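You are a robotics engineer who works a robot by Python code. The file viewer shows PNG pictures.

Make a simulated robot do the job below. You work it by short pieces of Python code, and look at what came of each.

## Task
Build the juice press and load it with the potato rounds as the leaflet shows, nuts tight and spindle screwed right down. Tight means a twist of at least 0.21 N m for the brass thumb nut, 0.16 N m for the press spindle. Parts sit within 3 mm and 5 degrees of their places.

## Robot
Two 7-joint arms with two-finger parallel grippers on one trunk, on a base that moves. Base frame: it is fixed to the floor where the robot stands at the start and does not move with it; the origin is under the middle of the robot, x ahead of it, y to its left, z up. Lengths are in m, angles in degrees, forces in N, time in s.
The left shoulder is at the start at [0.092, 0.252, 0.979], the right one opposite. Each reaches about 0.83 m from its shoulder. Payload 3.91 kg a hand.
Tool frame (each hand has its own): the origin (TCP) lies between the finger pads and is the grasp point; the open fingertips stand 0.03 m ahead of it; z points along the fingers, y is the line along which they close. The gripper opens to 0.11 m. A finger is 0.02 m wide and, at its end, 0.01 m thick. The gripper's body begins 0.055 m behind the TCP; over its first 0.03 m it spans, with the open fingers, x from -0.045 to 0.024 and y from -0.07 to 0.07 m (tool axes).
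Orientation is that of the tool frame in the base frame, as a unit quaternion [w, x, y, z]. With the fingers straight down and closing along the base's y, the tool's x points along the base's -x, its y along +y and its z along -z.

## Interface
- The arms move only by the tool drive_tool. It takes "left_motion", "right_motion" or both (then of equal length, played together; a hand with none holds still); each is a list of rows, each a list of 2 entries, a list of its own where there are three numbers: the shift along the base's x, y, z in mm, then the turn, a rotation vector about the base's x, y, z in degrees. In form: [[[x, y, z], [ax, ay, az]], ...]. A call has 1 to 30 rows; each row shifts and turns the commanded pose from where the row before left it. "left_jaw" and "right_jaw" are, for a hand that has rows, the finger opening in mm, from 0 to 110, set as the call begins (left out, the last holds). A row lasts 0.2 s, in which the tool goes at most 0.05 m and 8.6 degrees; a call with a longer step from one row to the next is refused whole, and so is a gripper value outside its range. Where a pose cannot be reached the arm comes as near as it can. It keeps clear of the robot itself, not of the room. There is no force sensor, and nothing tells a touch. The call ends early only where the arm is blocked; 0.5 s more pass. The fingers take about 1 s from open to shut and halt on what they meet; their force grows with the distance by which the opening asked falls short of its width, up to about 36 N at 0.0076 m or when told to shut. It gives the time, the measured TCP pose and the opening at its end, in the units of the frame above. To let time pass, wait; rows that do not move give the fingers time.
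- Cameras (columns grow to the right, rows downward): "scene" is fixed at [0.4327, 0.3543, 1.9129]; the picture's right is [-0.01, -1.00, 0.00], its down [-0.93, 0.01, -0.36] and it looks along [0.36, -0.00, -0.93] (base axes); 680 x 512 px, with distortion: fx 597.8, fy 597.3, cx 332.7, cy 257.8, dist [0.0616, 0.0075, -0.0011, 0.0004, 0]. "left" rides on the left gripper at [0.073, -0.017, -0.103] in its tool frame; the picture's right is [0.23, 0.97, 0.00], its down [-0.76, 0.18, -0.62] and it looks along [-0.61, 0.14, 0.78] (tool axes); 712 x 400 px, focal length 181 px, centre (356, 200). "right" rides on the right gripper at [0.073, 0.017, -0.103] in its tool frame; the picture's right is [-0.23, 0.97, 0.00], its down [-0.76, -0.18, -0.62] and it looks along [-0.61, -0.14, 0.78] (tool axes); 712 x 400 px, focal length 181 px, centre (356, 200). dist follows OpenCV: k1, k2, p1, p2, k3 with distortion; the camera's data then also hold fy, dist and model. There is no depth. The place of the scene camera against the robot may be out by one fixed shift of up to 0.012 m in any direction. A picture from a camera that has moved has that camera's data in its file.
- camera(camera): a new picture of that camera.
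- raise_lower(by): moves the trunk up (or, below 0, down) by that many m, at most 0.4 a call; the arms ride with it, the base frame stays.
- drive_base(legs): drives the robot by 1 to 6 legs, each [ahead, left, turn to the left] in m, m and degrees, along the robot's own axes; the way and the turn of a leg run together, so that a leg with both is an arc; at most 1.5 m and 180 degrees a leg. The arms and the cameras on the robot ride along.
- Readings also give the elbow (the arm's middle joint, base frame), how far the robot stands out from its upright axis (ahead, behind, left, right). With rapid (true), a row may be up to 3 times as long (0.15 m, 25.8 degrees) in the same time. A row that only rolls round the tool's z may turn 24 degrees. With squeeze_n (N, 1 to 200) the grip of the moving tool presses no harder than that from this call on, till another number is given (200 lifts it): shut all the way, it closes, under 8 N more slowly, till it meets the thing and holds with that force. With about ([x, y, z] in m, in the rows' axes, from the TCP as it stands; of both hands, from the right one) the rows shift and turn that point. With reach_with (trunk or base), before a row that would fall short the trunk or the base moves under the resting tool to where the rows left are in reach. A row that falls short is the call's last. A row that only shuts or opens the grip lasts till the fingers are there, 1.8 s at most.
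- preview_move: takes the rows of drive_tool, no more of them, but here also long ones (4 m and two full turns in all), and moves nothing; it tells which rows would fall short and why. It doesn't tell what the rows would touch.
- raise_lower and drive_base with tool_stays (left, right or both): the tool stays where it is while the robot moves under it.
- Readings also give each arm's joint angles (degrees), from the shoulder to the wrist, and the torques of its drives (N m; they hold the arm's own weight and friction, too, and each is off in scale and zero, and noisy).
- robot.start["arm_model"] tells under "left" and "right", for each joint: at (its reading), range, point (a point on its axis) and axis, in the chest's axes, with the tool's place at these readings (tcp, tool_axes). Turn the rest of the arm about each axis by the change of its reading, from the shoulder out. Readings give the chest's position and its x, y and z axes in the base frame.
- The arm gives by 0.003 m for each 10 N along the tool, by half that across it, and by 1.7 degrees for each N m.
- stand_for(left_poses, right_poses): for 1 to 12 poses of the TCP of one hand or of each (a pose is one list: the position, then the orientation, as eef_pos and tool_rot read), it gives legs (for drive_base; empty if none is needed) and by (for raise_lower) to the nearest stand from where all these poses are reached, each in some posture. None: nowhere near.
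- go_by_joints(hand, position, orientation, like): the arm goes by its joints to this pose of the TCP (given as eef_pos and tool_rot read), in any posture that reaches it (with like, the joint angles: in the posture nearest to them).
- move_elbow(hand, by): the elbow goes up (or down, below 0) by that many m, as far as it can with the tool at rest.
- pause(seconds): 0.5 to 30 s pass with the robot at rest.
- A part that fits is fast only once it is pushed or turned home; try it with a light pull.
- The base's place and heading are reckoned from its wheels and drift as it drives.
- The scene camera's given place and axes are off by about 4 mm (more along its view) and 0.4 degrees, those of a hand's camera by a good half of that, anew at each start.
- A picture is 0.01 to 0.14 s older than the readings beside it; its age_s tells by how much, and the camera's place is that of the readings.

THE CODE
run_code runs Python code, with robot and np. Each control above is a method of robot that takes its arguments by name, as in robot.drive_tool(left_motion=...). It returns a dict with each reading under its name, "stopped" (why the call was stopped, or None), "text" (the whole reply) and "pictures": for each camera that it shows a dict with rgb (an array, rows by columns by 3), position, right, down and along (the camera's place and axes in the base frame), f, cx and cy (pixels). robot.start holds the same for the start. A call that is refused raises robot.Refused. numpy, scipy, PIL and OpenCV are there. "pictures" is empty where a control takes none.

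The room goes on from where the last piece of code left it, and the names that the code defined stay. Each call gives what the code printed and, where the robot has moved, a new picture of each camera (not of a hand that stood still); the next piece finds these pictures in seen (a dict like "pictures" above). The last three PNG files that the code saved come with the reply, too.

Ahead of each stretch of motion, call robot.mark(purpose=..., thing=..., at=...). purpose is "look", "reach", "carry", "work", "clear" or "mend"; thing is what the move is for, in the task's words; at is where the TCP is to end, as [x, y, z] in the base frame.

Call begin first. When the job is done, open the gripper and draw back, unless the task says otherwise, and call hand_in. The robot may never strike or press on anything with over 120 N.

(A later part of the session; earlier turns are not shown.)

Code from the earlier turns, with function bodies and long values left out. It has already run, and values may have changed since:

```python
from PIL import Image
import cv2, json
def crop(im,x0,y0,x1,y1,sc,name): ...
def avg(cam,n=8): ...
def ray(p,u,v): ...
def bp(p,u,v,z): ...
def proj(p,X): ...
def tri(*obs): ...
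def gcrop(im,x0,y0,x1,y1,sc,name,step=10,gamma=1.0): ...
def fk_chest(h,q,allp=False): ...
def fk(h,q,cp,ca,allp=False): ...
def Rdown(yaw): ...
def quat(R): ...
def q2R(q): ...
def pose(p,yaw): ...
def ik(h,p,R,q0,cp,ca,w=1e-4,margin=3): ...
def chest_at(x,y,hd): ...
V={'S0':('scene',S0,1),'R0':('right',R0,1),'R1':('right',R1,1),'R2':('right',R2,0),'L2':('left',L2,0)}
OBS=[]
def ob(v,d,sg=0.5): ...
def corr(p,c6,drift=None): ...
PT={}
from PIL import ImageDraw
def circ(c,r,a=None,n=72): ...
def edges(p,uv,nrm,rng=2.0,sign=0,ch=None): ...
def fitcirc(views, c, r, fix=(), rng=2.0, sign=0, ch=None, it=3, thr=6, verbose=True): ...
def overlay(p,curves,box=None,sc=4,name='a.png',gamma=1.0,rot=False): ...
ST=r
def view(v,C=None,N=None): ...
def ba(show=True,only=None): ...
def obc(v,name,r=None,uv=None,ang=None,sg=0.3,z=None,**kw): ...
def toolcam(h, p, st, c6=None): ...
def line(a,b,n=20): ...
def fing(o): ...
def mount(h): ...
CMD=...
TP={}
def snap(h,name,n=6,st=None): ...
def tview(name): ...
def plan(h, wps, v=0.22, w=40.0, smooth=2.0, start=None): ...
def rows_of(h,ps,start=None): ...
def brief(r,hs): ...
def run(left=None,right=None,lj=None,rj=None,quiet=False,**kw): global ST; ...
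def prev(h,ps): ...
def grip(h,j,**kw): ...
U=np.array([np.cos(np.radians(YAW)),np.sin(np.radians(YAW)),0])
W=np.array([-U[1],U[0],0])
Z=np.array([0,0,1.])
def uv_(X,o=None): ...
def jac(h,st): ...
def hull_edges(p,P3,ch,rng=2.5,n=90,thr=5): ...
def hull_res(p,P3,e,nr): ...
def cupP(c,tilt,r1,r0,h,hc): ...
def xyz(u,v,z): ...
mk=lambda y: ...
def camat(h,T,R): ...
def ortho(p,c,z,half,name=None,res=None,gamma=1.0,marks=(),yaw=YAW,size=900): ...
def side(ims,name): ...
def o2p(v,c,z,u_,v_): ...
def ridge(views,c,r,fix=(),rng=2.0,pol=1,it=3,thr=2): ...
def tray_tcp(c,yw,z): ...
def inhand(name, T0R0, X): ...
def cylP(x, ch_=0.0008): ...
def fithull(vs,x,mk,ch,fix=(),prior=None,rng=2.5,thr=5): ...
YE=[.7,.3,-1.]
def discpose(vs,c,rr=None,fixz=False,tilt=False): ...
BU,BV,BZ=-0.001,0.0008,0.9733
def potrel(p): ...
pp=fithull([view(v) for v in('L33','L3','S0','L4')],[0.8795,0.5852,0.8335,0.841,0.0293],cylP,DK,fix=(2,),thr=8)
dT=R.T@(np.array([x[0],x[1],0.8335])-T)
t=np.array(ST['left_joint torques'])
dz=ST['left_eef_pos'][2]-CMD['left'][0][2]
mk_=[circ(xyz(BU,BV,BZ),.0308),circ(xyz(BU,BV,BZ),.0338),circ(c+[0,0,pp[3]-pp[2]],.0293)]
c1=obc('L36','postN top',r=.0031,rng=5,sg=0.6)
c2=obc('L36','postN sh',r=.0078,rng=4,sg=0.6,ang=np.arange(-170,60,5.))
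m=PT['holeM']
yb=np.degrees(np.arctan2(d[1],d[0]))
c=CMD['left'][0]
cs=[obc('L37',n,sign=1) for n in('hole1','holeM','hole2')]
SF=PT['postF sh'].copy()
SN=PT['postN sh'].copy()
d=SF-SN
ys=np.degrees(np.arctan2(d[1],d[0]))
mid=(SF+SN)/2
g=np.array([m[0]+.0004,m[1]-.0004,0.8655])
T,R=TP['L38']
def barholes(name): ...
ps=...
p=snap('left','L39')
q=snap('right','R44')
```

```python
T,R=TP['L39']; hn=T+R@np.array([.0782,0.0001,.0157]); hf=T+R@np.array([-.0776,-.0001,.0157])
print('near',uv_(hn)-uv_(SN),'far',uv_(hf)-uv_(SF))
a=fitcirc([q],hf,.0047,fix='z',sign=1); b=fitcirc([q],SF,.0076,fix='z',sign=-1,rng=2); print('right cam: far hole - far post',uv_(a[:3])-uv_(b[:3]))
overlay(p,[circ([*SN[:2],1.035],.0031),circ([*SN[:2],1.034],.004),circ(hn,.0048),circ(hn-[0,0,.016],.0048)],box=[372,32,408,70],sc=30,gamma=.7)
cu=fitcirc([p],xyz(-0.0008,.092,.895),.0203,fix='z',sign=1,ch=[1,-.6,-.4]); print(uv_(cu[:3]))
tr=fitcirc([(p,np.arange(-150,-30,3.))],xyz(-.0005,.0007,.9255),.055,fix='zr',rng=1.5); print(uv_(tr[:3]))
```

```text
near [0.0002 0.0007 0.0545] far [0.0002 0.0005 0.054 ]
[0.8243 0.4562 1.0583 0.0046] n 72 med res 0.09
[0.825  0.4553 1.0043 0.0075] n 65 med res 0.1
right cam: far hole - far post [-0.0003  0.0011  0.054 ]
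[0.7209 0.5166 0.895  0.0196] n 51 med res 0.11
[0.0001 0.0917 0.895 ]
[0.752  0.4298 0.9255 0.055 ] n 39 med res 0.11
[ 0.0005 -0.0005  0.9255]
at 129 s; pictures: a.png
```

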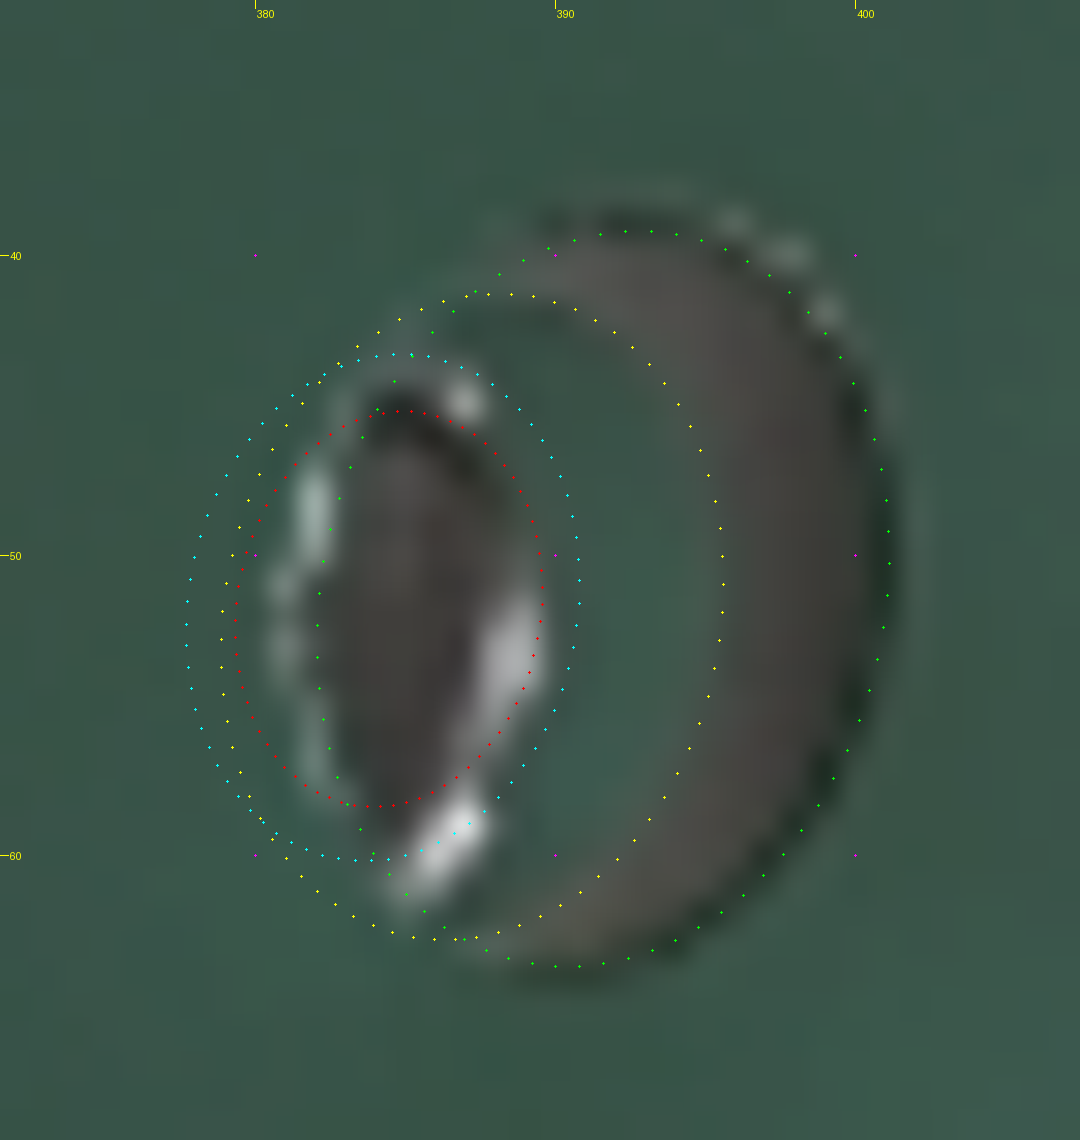

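```python
pc=CMD['left'][0]-0.001*W
robot.mark(purpose='carry',thing='crossbar',at=[float(pc[0]),float(pc[1]),1.0355])
ps=plan('left',[(np.r_[pc[:2],1.072],None,0.03),(np.r_[pc[:2],1.061],None,0.03)],smooth=1)
r=run(left=ps)
print(r['left_joint torques'])
p=snap('left','L40'); q=snap('right','R45')
Image.fromarray(p['rgb']).resize((1424,800),Image.LANCZOS).save('a.png')
overlay(q,[circ([SF[0],SF[1],1.035],0.004),circ([SN[0],SN[1],1.035],0.004)],sc=None,name='b.png')
```

```text
t 130.0 stopped None
  left [0.7513, 0.43, 1.0601] open 0.0299 q [127.7, 13.3, -93.0, 102.5, 104.2, -87.3, 88.4] tau [19.89, 1.31, 10.58, -2.87, -0.04, 0.05, 0.03]
[19.89, 1.31, 10.58, -2.87, -0.04, 0.05, 0.03]
L40 TCP [0.7513 0.43   1.0599] cam-cmd [-0.5  1.  -1.3] eef-cmd [-0.6  1.  -0.9] rot-cmd [-0.03  0.13  0.01] open 0.0299
R45 TCP [0.8712 0.2386 1.0885] cam-cmd [-0.5 -0.7 -2. ] eef-cmd [-0.8 -1.  -1.1] rot-cmd [-0.1   0.13 -0.09] open 0.0
at 130 s; pictures: scene, left, a.png, b.png
```

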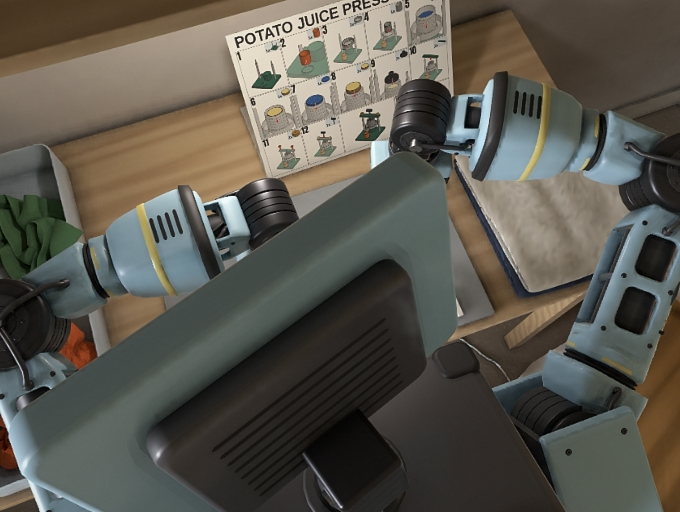

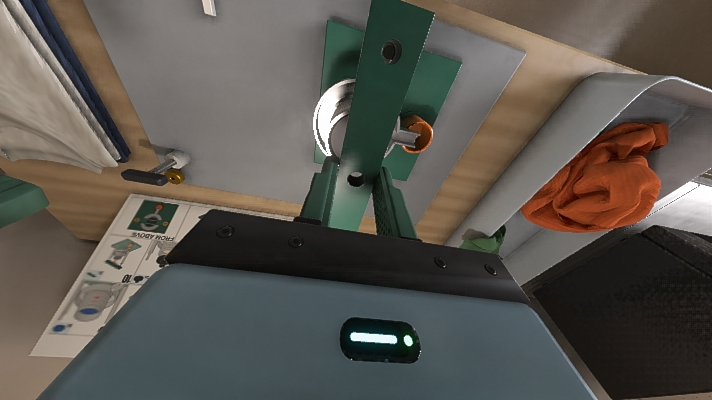

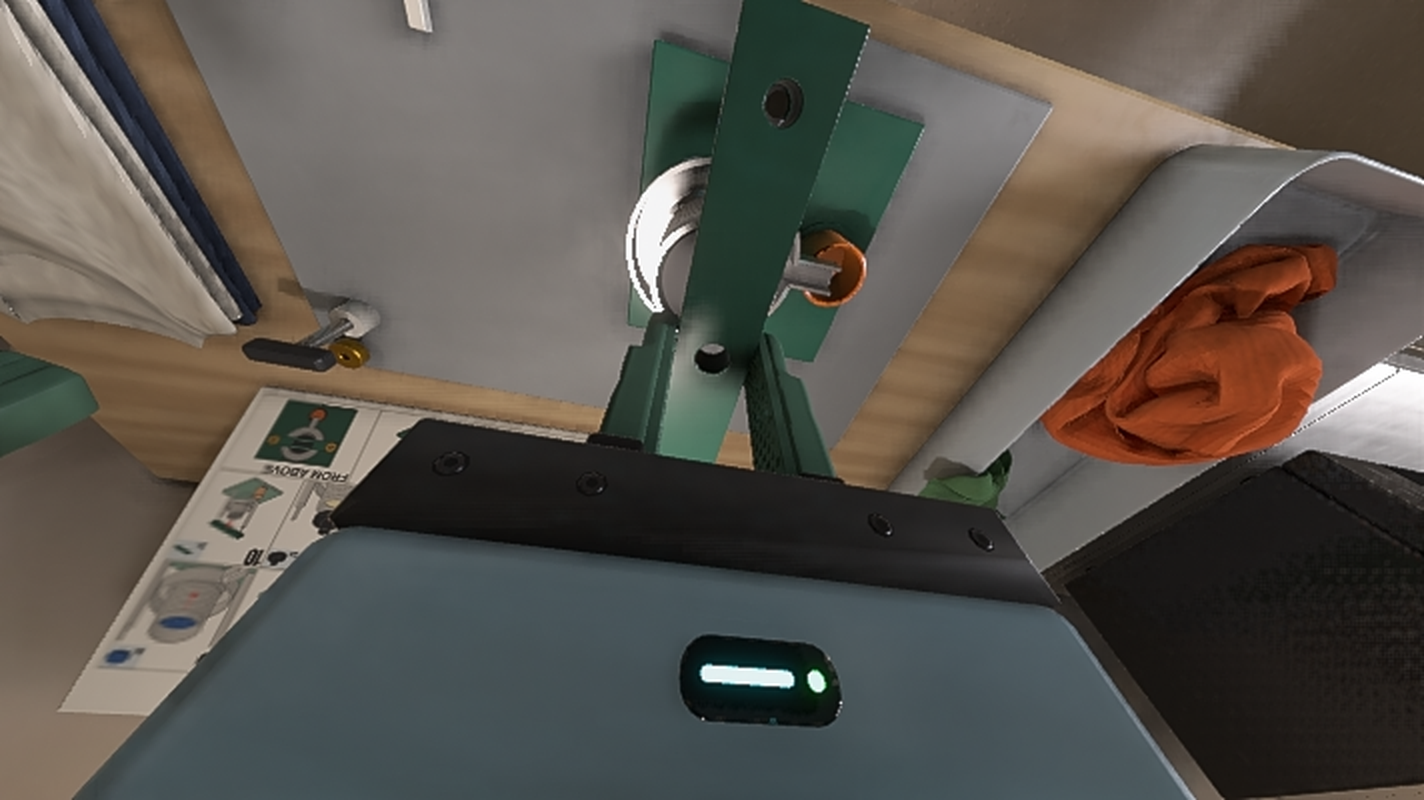

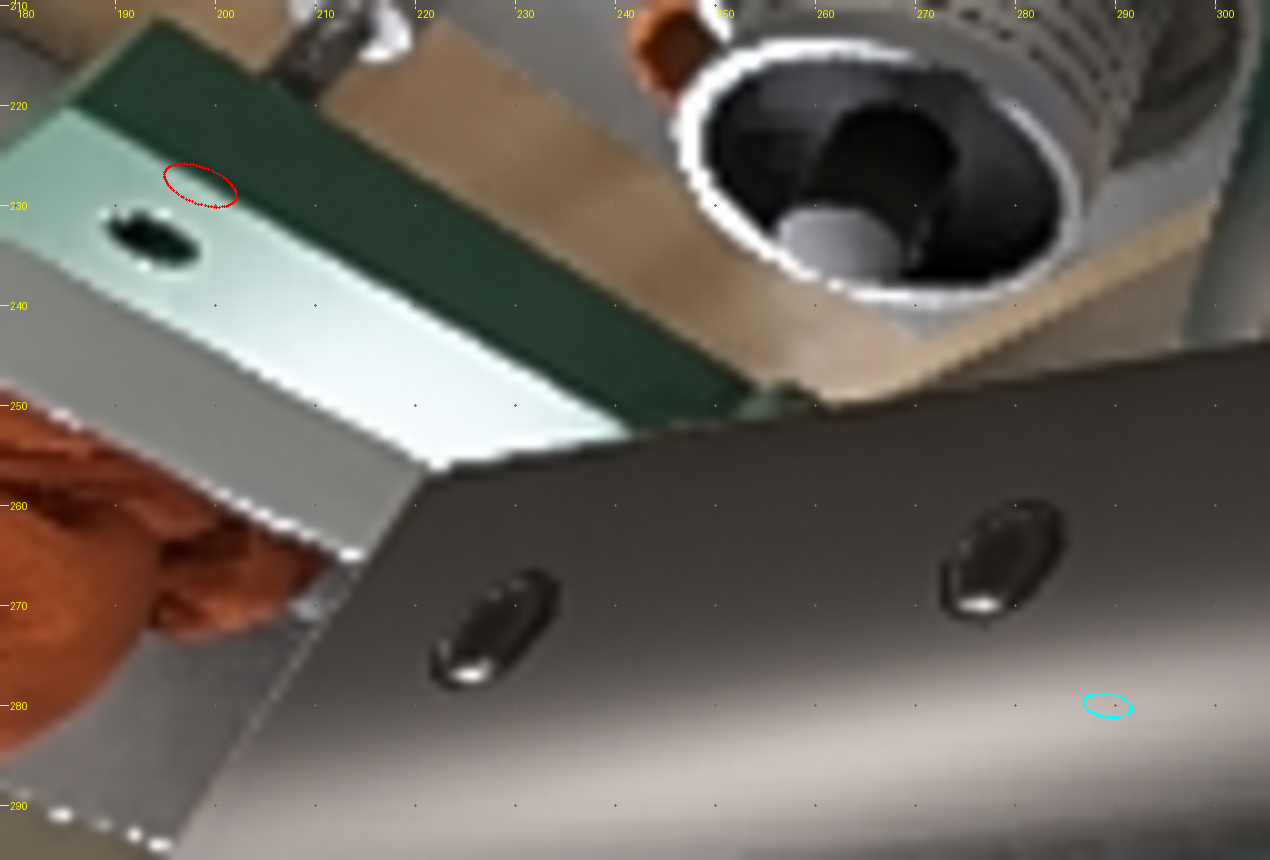

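```python
ps=plan('left',[(np.r_[pc[:2],1.042],None,0.05),(np.r_[pc[:2],1.0355],None,0.02)],smooth=1)
r=run(left=ps)
p=snap('left','L41'); q=snap('right','R46')
overlay(p,[circ([SN[0],SN[1],1.035],0.004),circ([SN[0],SN[1],1.0203],0.0047)],box=[340,10,450,110],sc=None,name='a.png',gamma=0.7)
overlay(q,[circ([SF[0],SF[1],1.035],0.004),circ([SF[0],SF[1],1.0203],0.0047),circ([SF[0],SF[1],1.0043],0.008)],box=[170,180,290,270],sc=None,name='b.png')
```

```text
t 131.2 stopped None
  left [0.7515, 0.4297, 1.0361] open 0.0299 q [125.5, 13.3, -94.6, 103.4, 101.7, -85.6, 89.1] tau [17.65, 1.05, 9.34, -2.62, 0.07, 0.1, -0.04]
L41 TCP [0.7517 0.43   1.0352] cam-cmd [ 0.   1.3 -1.3] eef-cmd [-0.4  0.7  0.6] rot-cmd [-0.06  0.11 -0.1 ] open 0.0299
R46 TCP [0.871  0.2386 1.0887] cam-cmd [-0.8 -0.7 -1.7] eef-cmd [-1.  -1.  -0.9] rot-cmd [-0.1   0.12 -0.09] open 0.0
at 131 s; pictures: scene, left, a.png, b.png
```

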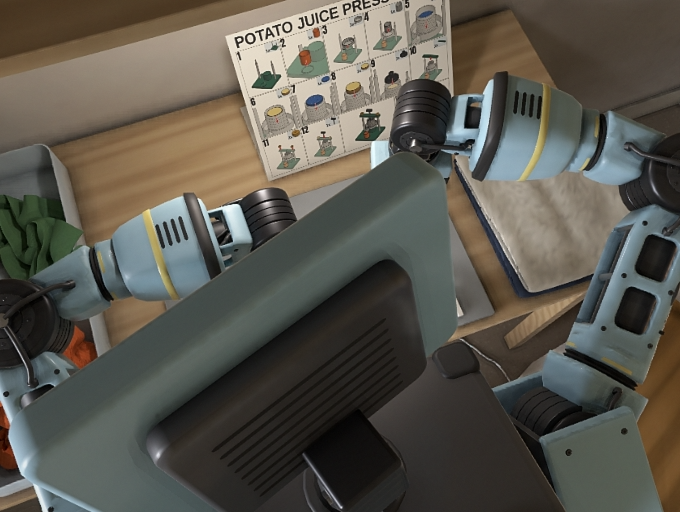

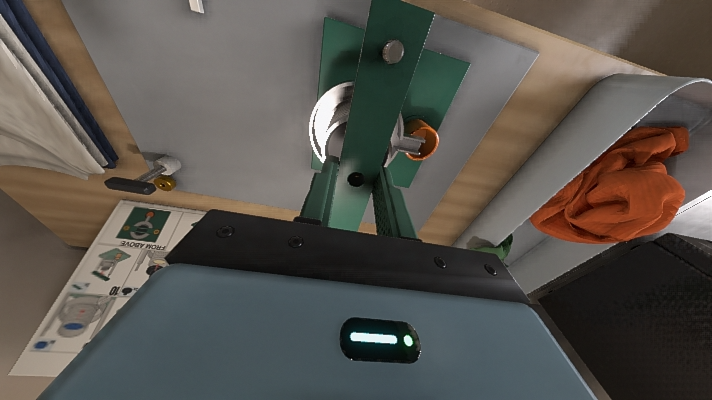

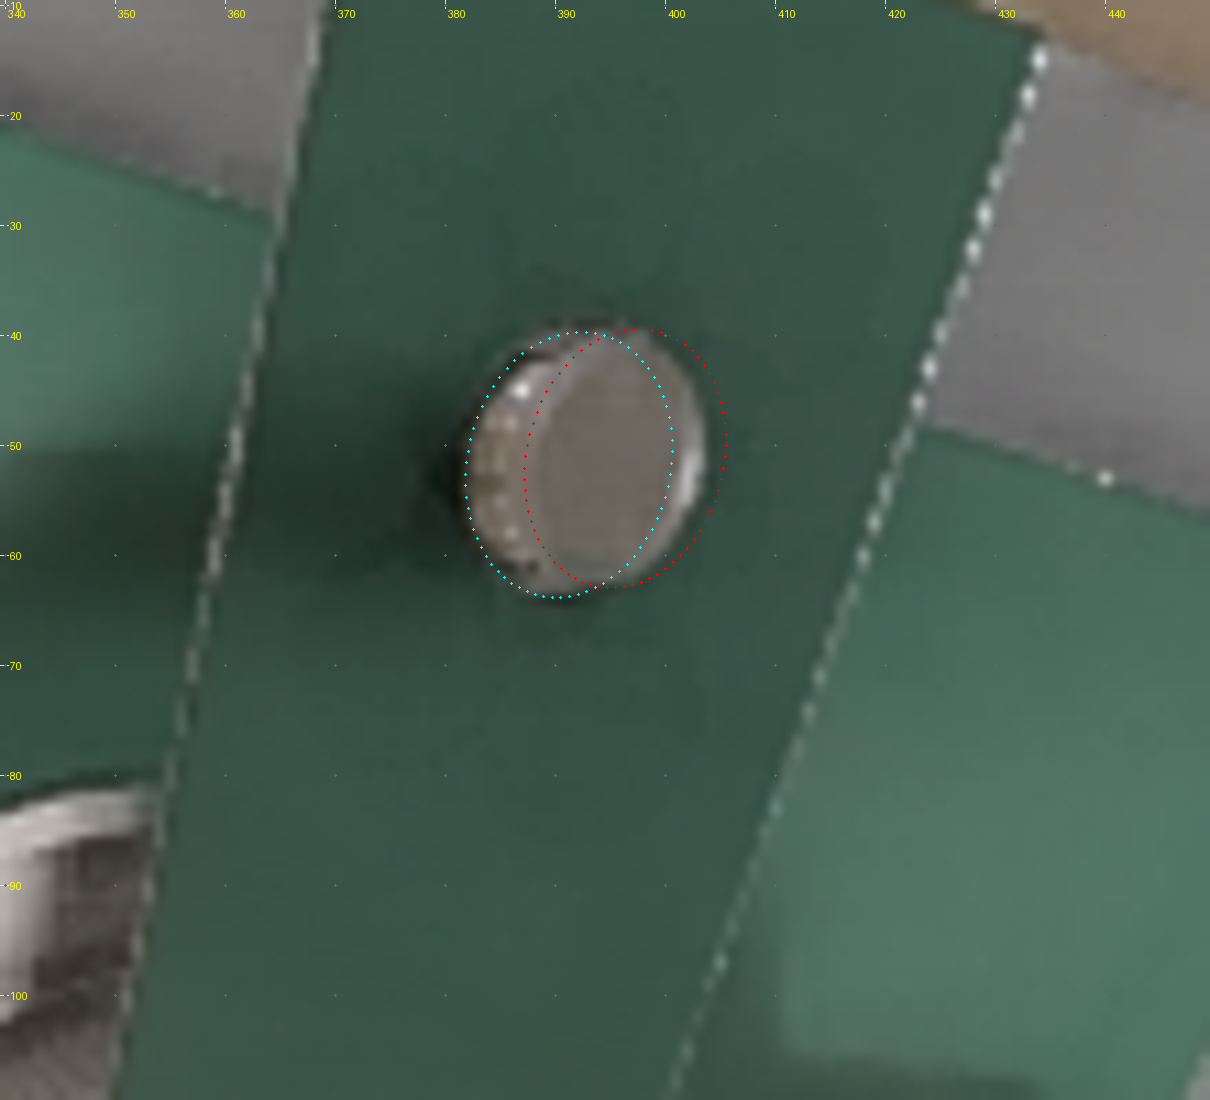

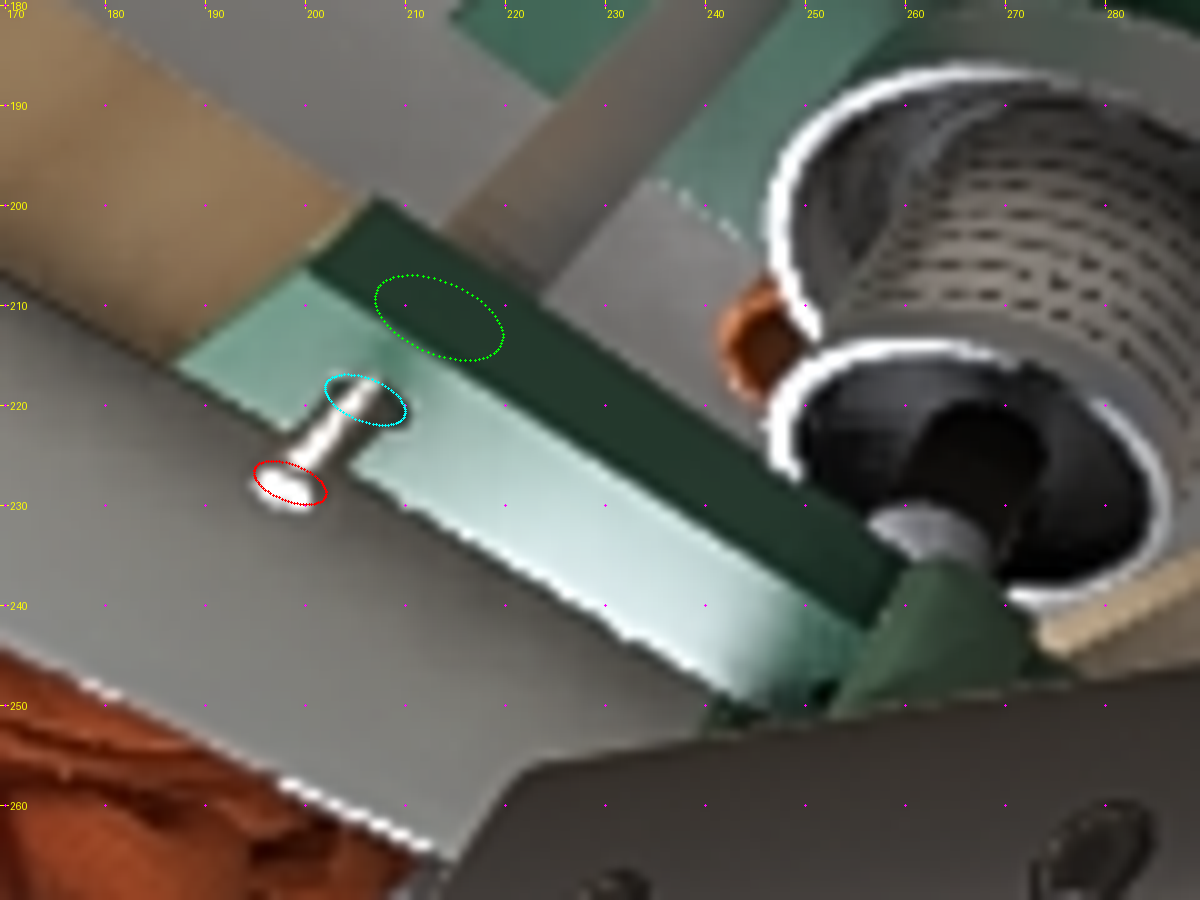

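```python
N1=np.array(PT['nut1']); print(N1)
def best(X,k=6):
    o=[]
    for n in V:
        try: p=view(n)
        except: continue
        d=np.array(X)-p['position']
        if d@np.array(p['along'])<0.02: continue
        uv=proj(p,X); H,Wd=p['rgb'].shape[:2]
        if 5<uv[0]<Wd-5 and 5<uv[1]<H-5 and (n[0]=='S' or uv[1]<215): o.append((p['f']/(d@np.array(p['along'])),n,uv.round(0)))
    o.sort(key=lambda a:-a[0]); return o[:k]
def tiles(X,names,half=0.03,name='a.png',size=400,curves=None,gamma=0.8,cols=4):
    ims=[]
    for n in names:
        p=view(n); d=np.array(X)-p['position']; dist=np.linalg.norm(d); d/=dist
        r=np.cross(d,[0,0,1.]); r/=np.linalg.norm(r); dn=np.cross(d,r)
        t=np.linspace(-half,half,size);A,B=np.meshgrid(t,t); Xs=np.array(X)+A[...,None]*r+B[...,None]*dn
        uv=proj(p,Xs.reshape(-1,3)).reshape(size,size,2).astype(np.float32)
        im=cv2.remap(p['rgb'],uv[...,0],uv[...,1],cv2.INTER_CUBIC); im=(255*(im/255.)**gamma).astype(np.uint8)
        I=Image.fromarray(im);D=ImageDraw.Draw(I);D.text((3,3),n+' el %.0f'%np.degrees(np.arcsin(-d[2])),fill=(255,255,0))
        cs=[(255,0,0),(0,255,255),(0,255,0),(255,0,255)]
        for i,c in enumerate(curves or []):
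            for P in np.atleast_2d(c):
                e=P-p['position']; e=e*dist/(e@d)+p['position']-np.array(X); x=(e@r+half)/(2*half)*(size-1); y=(e@dn+half)/(2*half)*(size-1)
                D.point((x,y),fill=cs[i%4]); D.point((x+1,y),fill=cs[i%4])
        ims.append(np.array(I))
    while len(ims)%cols and len(ims)>cols: ims.append(ims[0]*0)
    Image.fromarray(np.vstack([np.hstack(ims[i:i+cols]) for i in range(0,len(ims),cols)])).save(name)
b1=best(N1,8); print(b1); tiles(N1-[0,0,0.008],[b[1] for b in b1],0.03,'a.png')
N2=np.array([1.051,0.183,0.85]); b2=best(N2,12); print(b2); tiles([1.025,0.185,0.87],[b[1] for b in b2],0.07,'b.png')
```

```text
[0.9404 0.4742 0.8507]
[(np.float64(1436.175842894641), 'L5', array([ 72., 113.])), (np.float64(1428.87484549035), 'L4', array([ 73., 114.])), (np.float64(1249.2012160474403), 'L34', array([199., 160.])), (np.float64(1191.4551463813866), 'R34', array([246., 197.])), (np.float64(1127.2047522236114), 'R33', array([250., 190.])), (np.float64(1059.2441643375025), 'L33', array([221., 144.])), (np.float64(751.0966811748146), 'L3', array([205.,  89.])), (np.float64(689.955035978273), 'R4', array([501., 193.]))]
[(np.float64(1883.9249560338412), 'R25', array([274.,  13.])), (np.float64(1629.5363162223725), 'R33', array([694.,  86.])), (np.float64(566.0582277729424), 'L36', array([145., 195.])), (np.float64(529.1189366269095), 'L35', array([159., 187.])), (np.float64(522.5350179891566), 'L41', array([163., 186.])), (np.float64(495.44151475725164), 'L40', array([173., 179.])), (np.float64(490.15543317009656), 'S0', array([413., 164.])), (np.float64(481.49295371056945), 'L39', array([178., 175.])), (np.float64(399.9543016099344), 'L16', array([150., 214.])), (np.float64(399.86126475408315), 'L14', array([150., 213.])), (np.float64(399.85059304104306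), 'L20', array([150., 214.])), (np.float64(399.8081226360182), 'L17', array([151., 214.]))]
at 131 s; pictures: a.png, b.png
```

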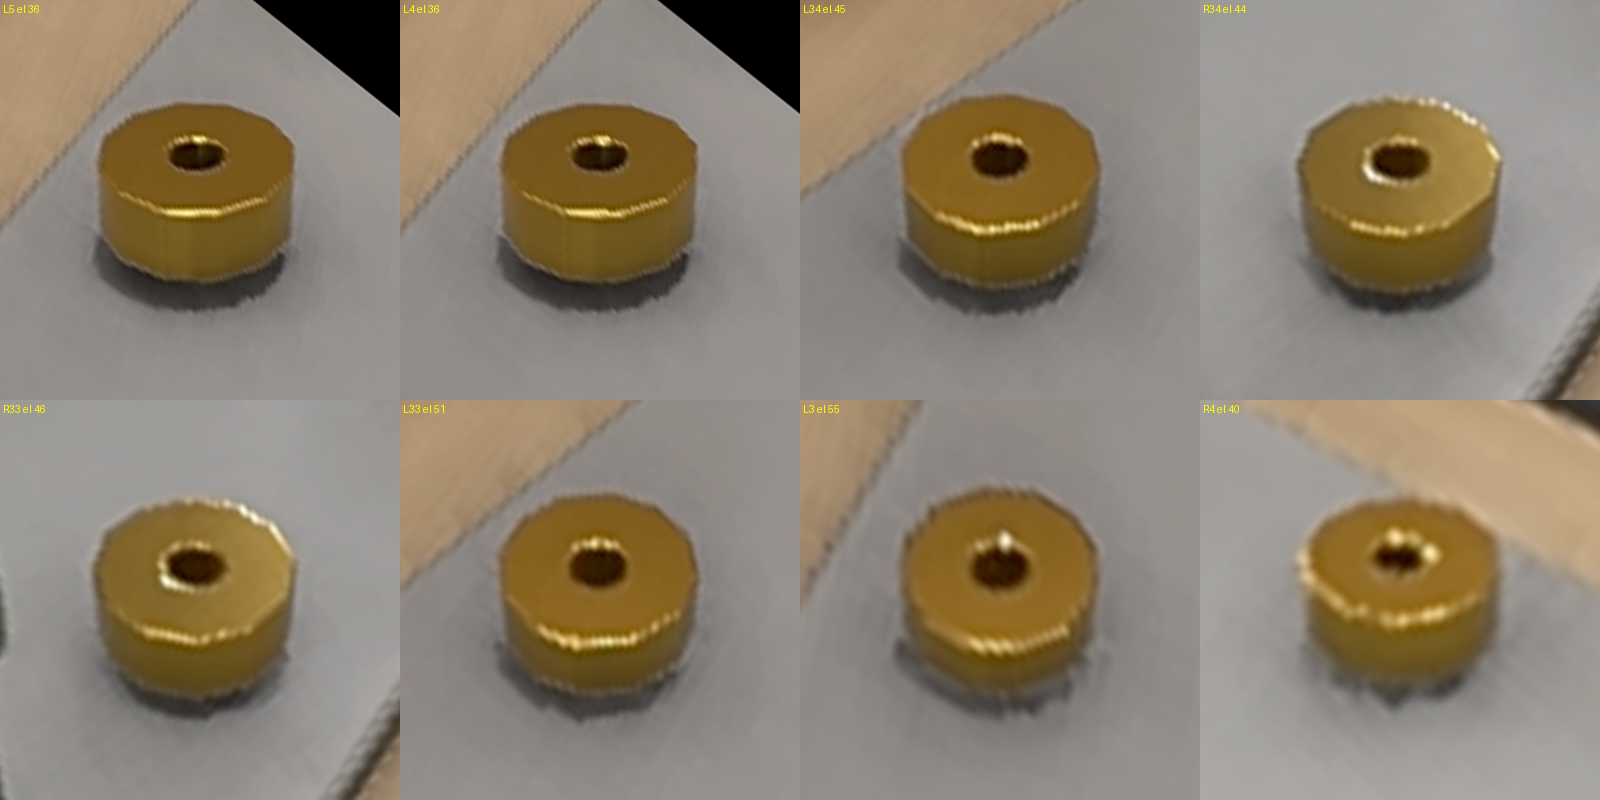

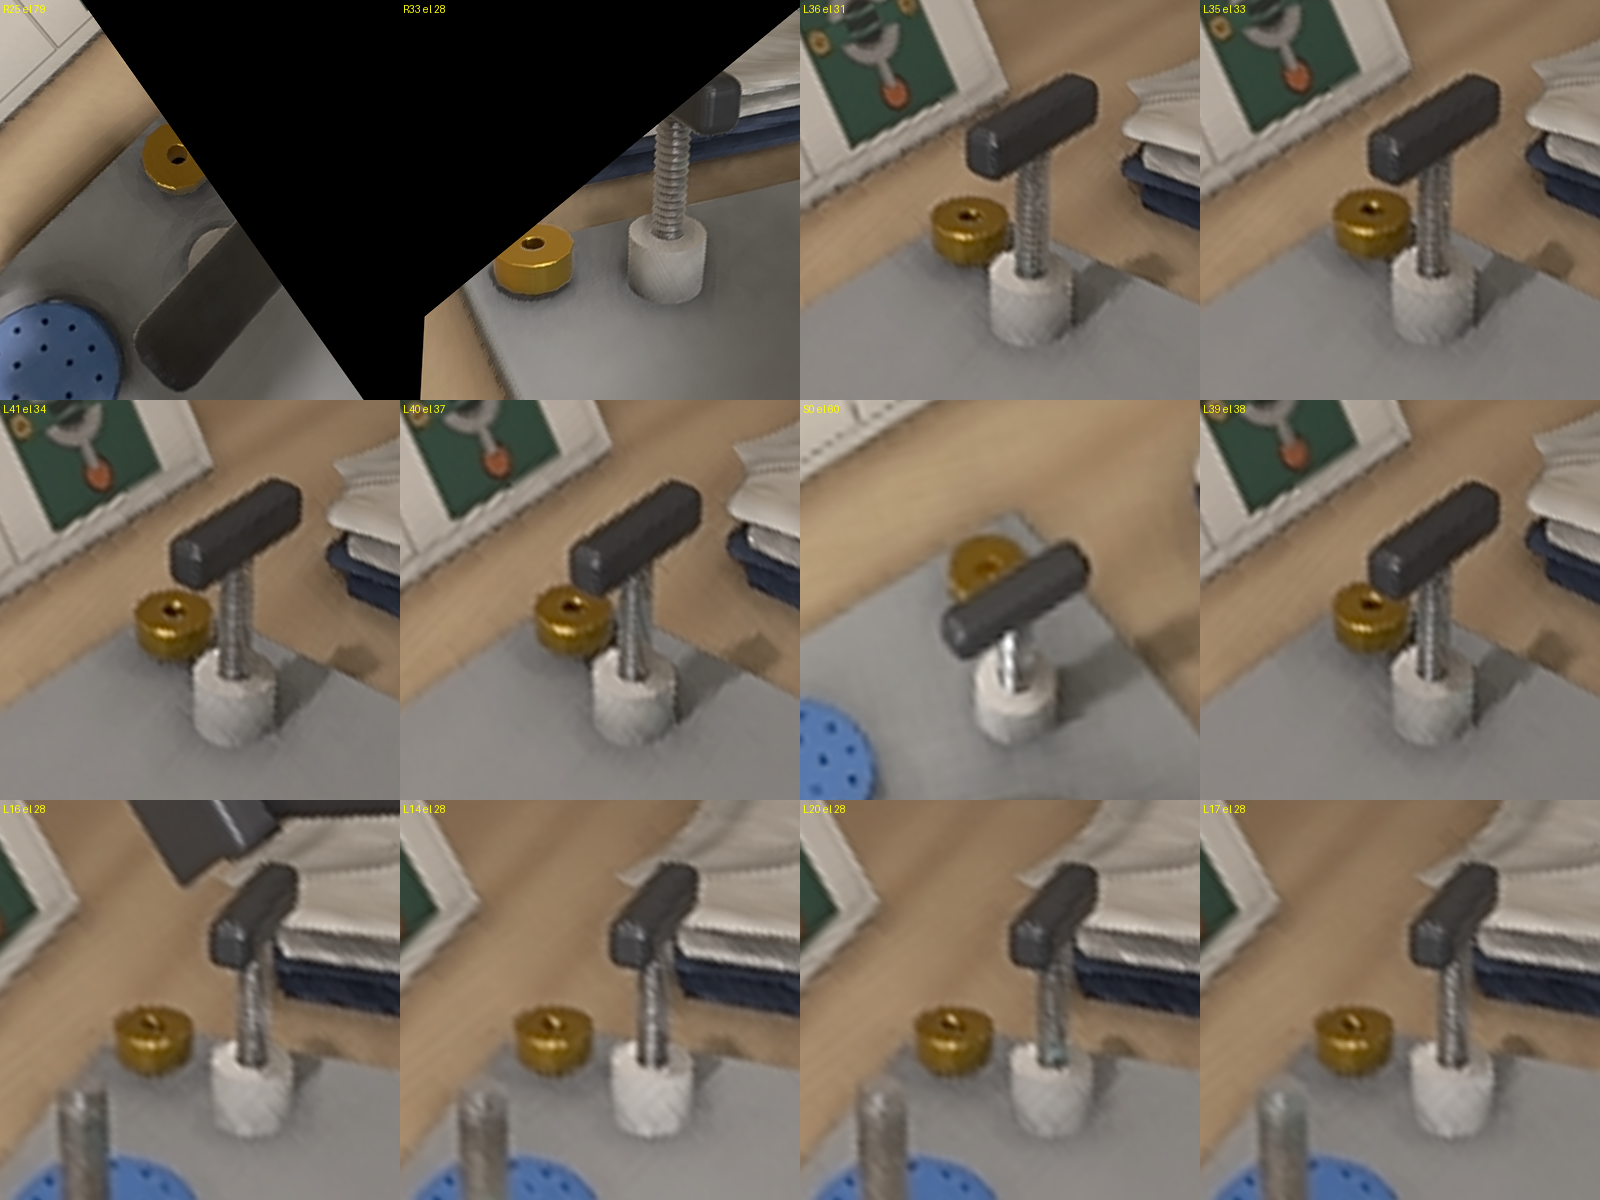

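```python
ims=[ortho(view(n),N1,N1[2],0.02,size=520,gamma=0.8) for n in('L5','L34','R34')]
side(ims,'a.png')
x2=fitcirc([view(n) for n in('R33','L36','L35','L41','L40')],[1.051,0.183,0.8507],0.0145,fix='zr',rng=4,ch=YE,sign=0,thr=4)
tiles([1.051,0.183,0.845],['R25','R33','L36','L41'],0.03,'b.png',curves=[circ(x2[:3],0.0145),circ(x2[:3],0.004)])
p=view('R33'); gcrop(p['rgb'],620,0,712,130,9,'c.png',step=10,gamma=0.7)
```

```text
[1.0462 0.1833 0.8507 0.0145] n 244 med res 0.4
at 131 s; pictures: a.png, b.png, c.png
```

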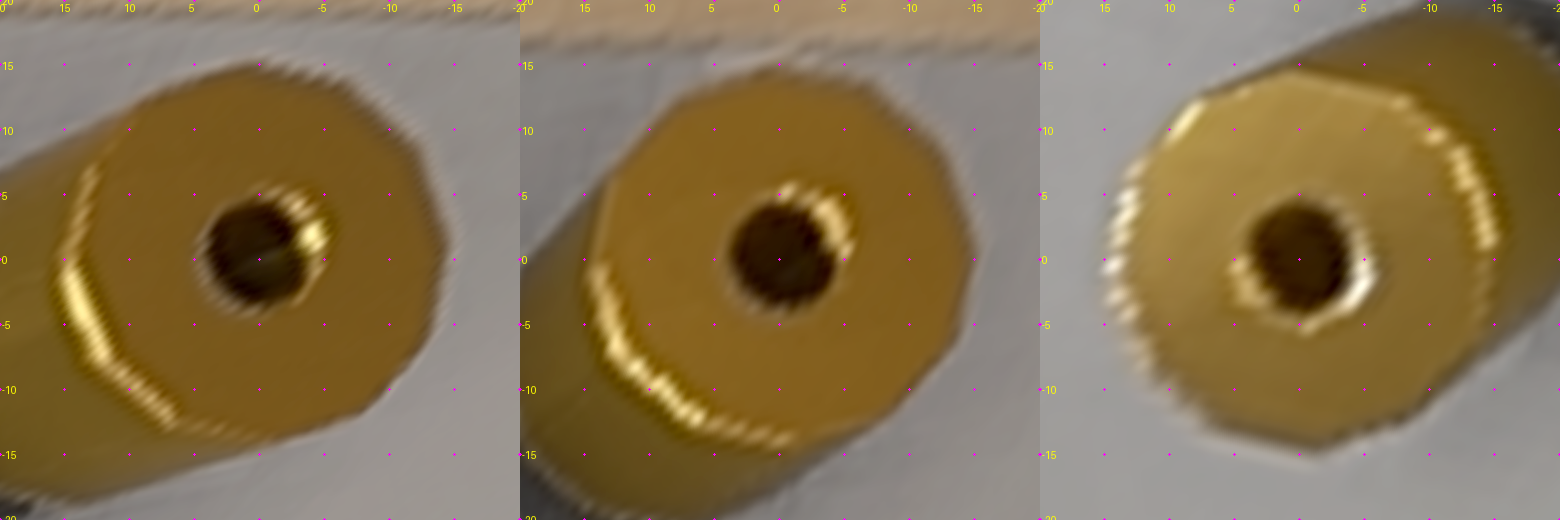

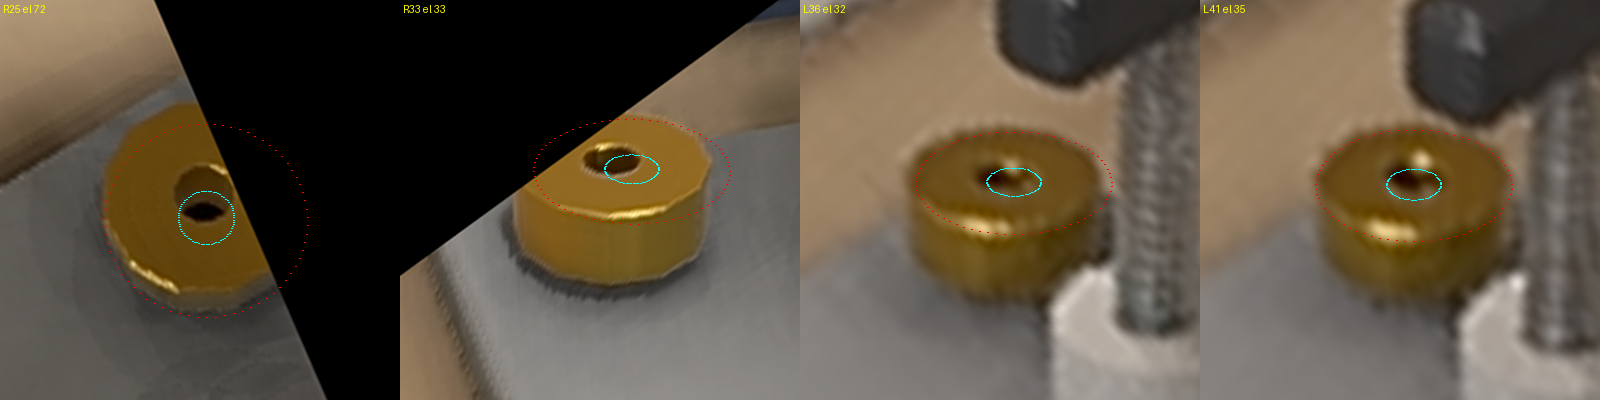

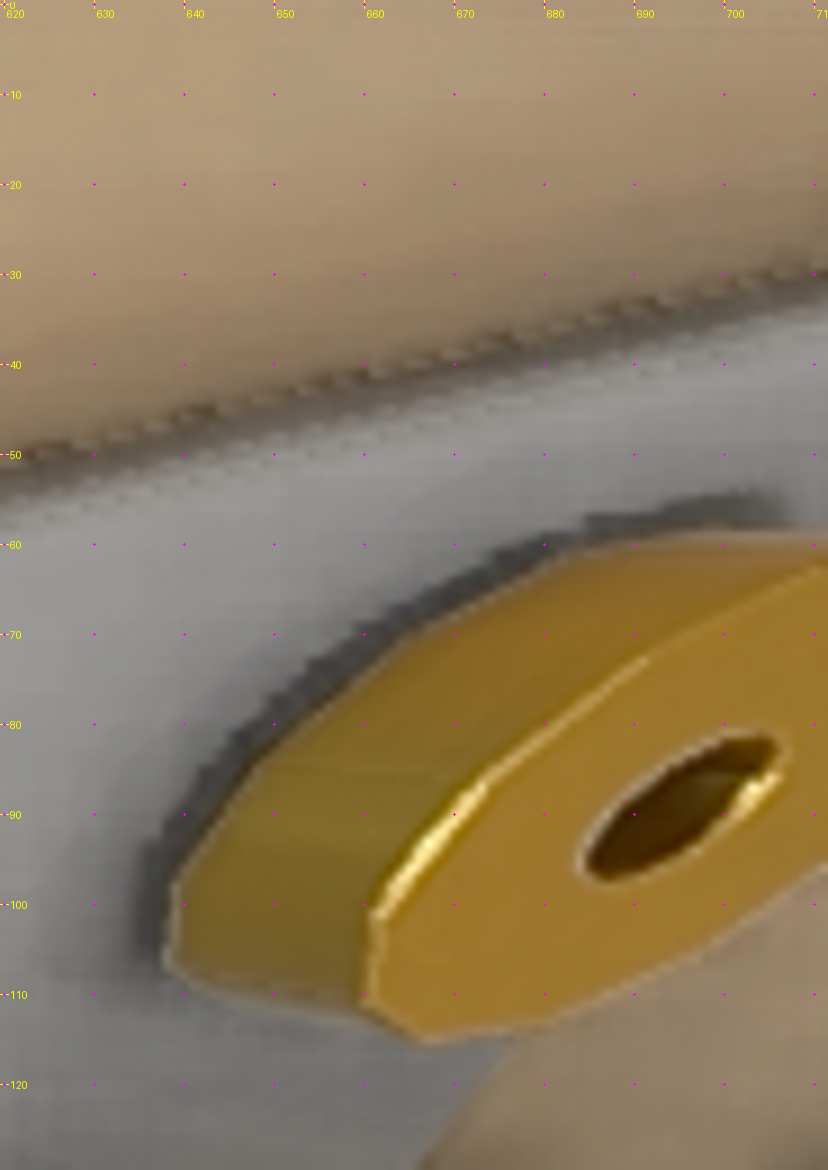

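```python
N2=np.array([1.0495,0.1835,0.8507])
side([ortho(view(n),N2,N2[2],0.02,size=520,gamma=0.7) for n in('R25','R33','L36')],'a.png')
SP=np.array([1.001,0.187,0.912]); print(best(SP,10))
tiles([1.001,0.187,0.885],['R34','R33','R25','L36','L14','S0','R35','L12'],0.055,'b.png',curves=[circ([1.001,0.187,0.858],0.006),circ([1.001,0.187,0.8335],0.013),circ([1.001,0.187,0.921],0.006)])
```

```text
[(np.float64(3378.208348671947), 'R25', array([374.,  21.])), (np.float64(734.7517290769362), 'L36', array([105., 199.])), (np.float64(673.854936795804), 'L35', array([126., 189.])), (np.float64(663.3081390659011), 'L41', array([131., 187.])), (np.float64(620.1397456072774), 'L40', array([145., 178.])), (np.float64(598.4187522501162), 'L39', array([153., 173.])), (np.float64(522.6417299356785), 'S0', array([417., 171.])), (np.float64(388.35873345161787), 'L2', array([ 56., 125.])), (np.float64(297.6347367431223), 'R3', array([269., 163.])), (np.float64(297.5882022739947), 'R2', array([269., 163.]))]
at 131 s; pictures: a.png, b.png
```

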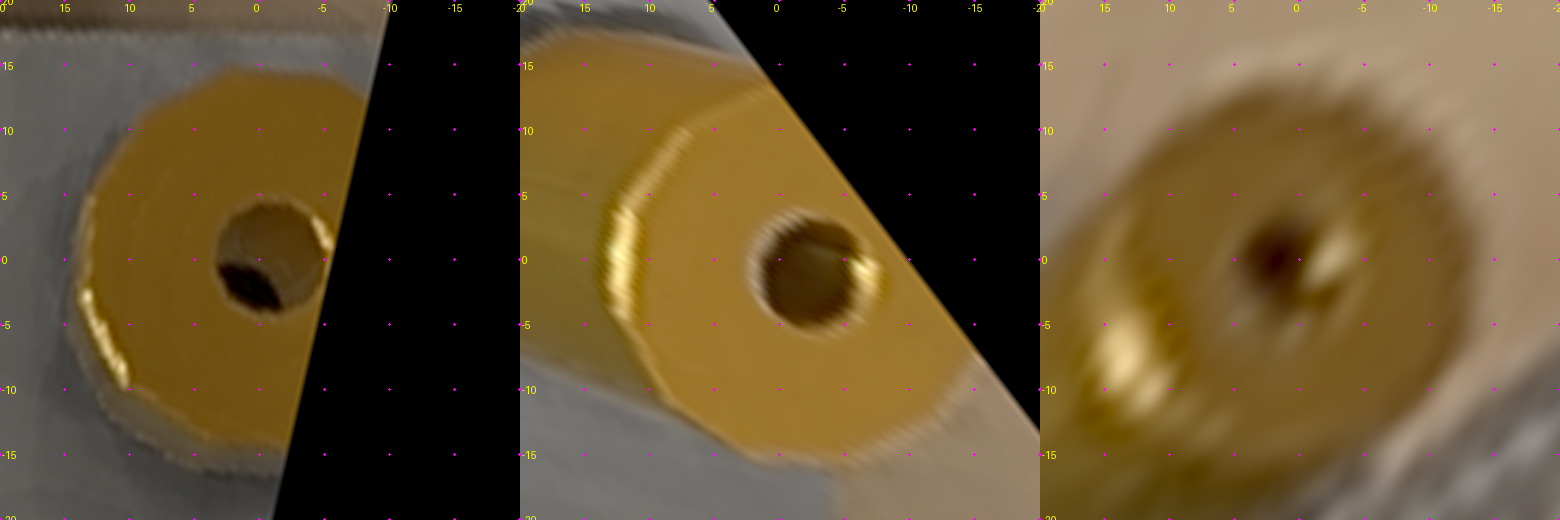

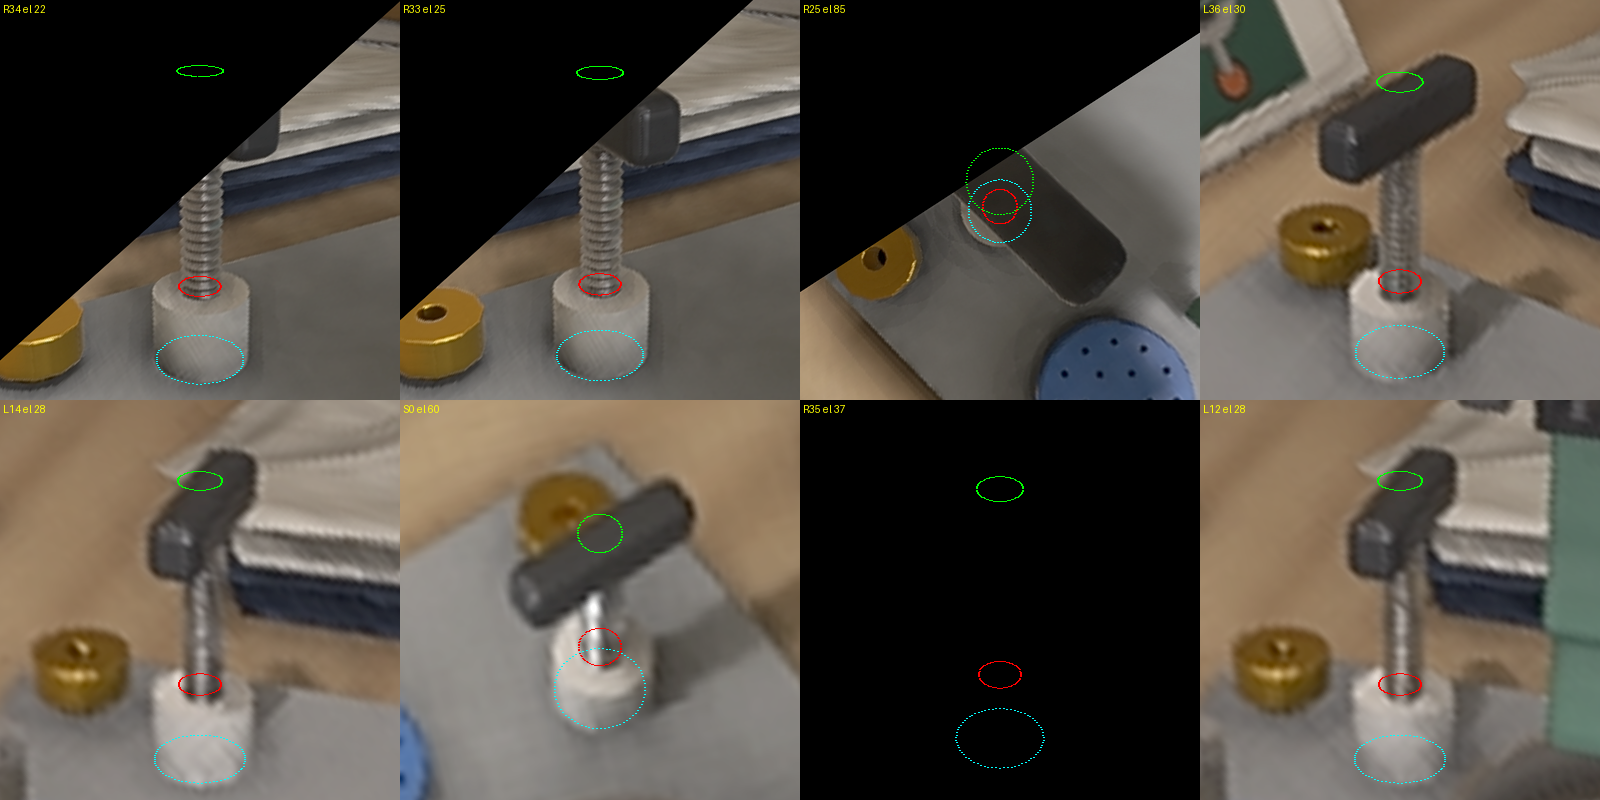

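```python
N2=np.array([1.0499,0.1824,0.8507])
tv=tview('L41')
for u,v in [(160,265),(100,333),(42,398),(530,305),(570,350),(608,398),(208,210),(478,247)]:
    o,d=ray(tv,u,v); print((u,v),[(o+d*(x-o[0])/d[0]).round(3) for x in(0.024,0.03)])
print(uv_(N1))
c=CMD['left'][0]
ps=plan('left',[(c+[0,0,0.05],None,0.12),(np.r_[N1[:2],1.085],70),(np.r_[N1[:2],0.925],97),(np.r_[N1[:2],0.867],97)],w=42)
print(len(ps)); prev('left',ps)
```

```text
(160, 265) [array([ 0.024, -0.054, -0.079]), array([ 0.03 , -0.049, -0.082])]
(100, 333) [array([ 0.024, -0.053, -0.092]), array([ 0.03 , -0.049, -0.093])]
(42, 398) [array([ 0.024, -0.053, -0.1  ]), array([ 0.03 , -0.049, -0.1  ])]
(530, 305) [array([ 0.024,  0.052, -0.078]), array([ 0.03 ,  0.044, -0.081])]
(570, 350) [array([ 0.024,  0.055, -0.09 ]), array([ 0.03 ,  0.046, -0.091])]
(608, 398) [array([ 0.024,  0.056, -0.099]), array([ 0.03 ,  0.047, -0.099])]
(208, 210) [array([ 0.024, -0.055, -0.059]), array([ 0.03 , -0.05 , -0.065])]
(478, 247) [array([ 0.024,  0.046, -0.057]), array([ 0.03 ,  0.038, -0.062])]
[ 0.1929 -0.0215  0.8507]
16
every row is in reach
(h, p, R, q0, cp, ca, w=0.0001, margin=3)
at 131 s; pictures: scene
```

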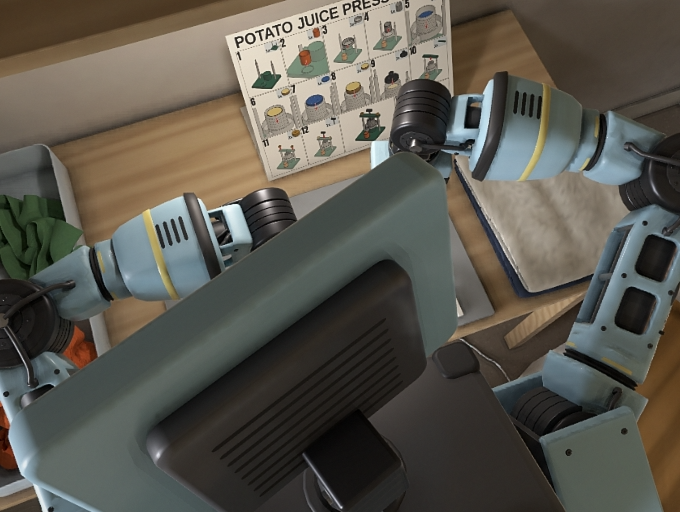

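```python
q,e=ik('left',np.r_[N1[:2],0.867],Rdown(97),np.array(ST['left_joint angles']),np.array(ST['chest position']),ST['chest axes'])
T,A,Pj=fk('left',q,np.array(ST['chest position']),ST['chest axes'],True); print(q.round(0),e); print([uv_(x).round(3) for x in Pj])
assert min(x[2] for x in Pj[3:6])>1.08
c=CMD['left'][0].copy()
robot.mark(purpose='clear',thing='crossbar',at=[float(c[0]),float(c[1]),1.085])
grip('left',46)
robot.mark(purpose='reach',thing='brass thumb nut',at=[float(N1[0]),float(N1[1]),0.867])
ps=plan('left',[(c+[0,0,0.052],None,0.12),(np.r_[N1[:2],1.087],72),(np.r_[N1[:2],0.91],97)],w=42)
r=run(left=ps)
p=snap('left','L42'); q=snap('right','R47')
side([ortho(p,N1,N1[2],0.025,size=700,gamma=0.8,marks=[circ(N1,0.0145),circ(N1,0.004)])],'a.png')
Image.fromarray(q['rgb']).resize((1424,800),Image.LANCZOS).save('b.png')
```

```text
[ 105.  -10. -104.   35.   96.  -77.  123.] 7.250914346424259e-06
[array([-0.358,  0.189,  1.173]), array([-0.357,  0.259,  1.173]), array([-0.26 ,  0.241,  1.16 ]), array([-0.039,  0.171,  1.124]), array([0.05 , 0.123, 1.104]), array([ 0.193, -0.022,  1.057]), array([ 0.193, -0.022,  1.002])]
Traceback (most recent call last):
  File "code88", line 3, in <module>
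    assert min(x[2] for x in Pj[3:6])>1.08
           ^^^^^^^^^^^^^^^^^^^^^^^^^^^^^^^
AssertionError
at 131 s; pictures: none, as the robot has not moved
```

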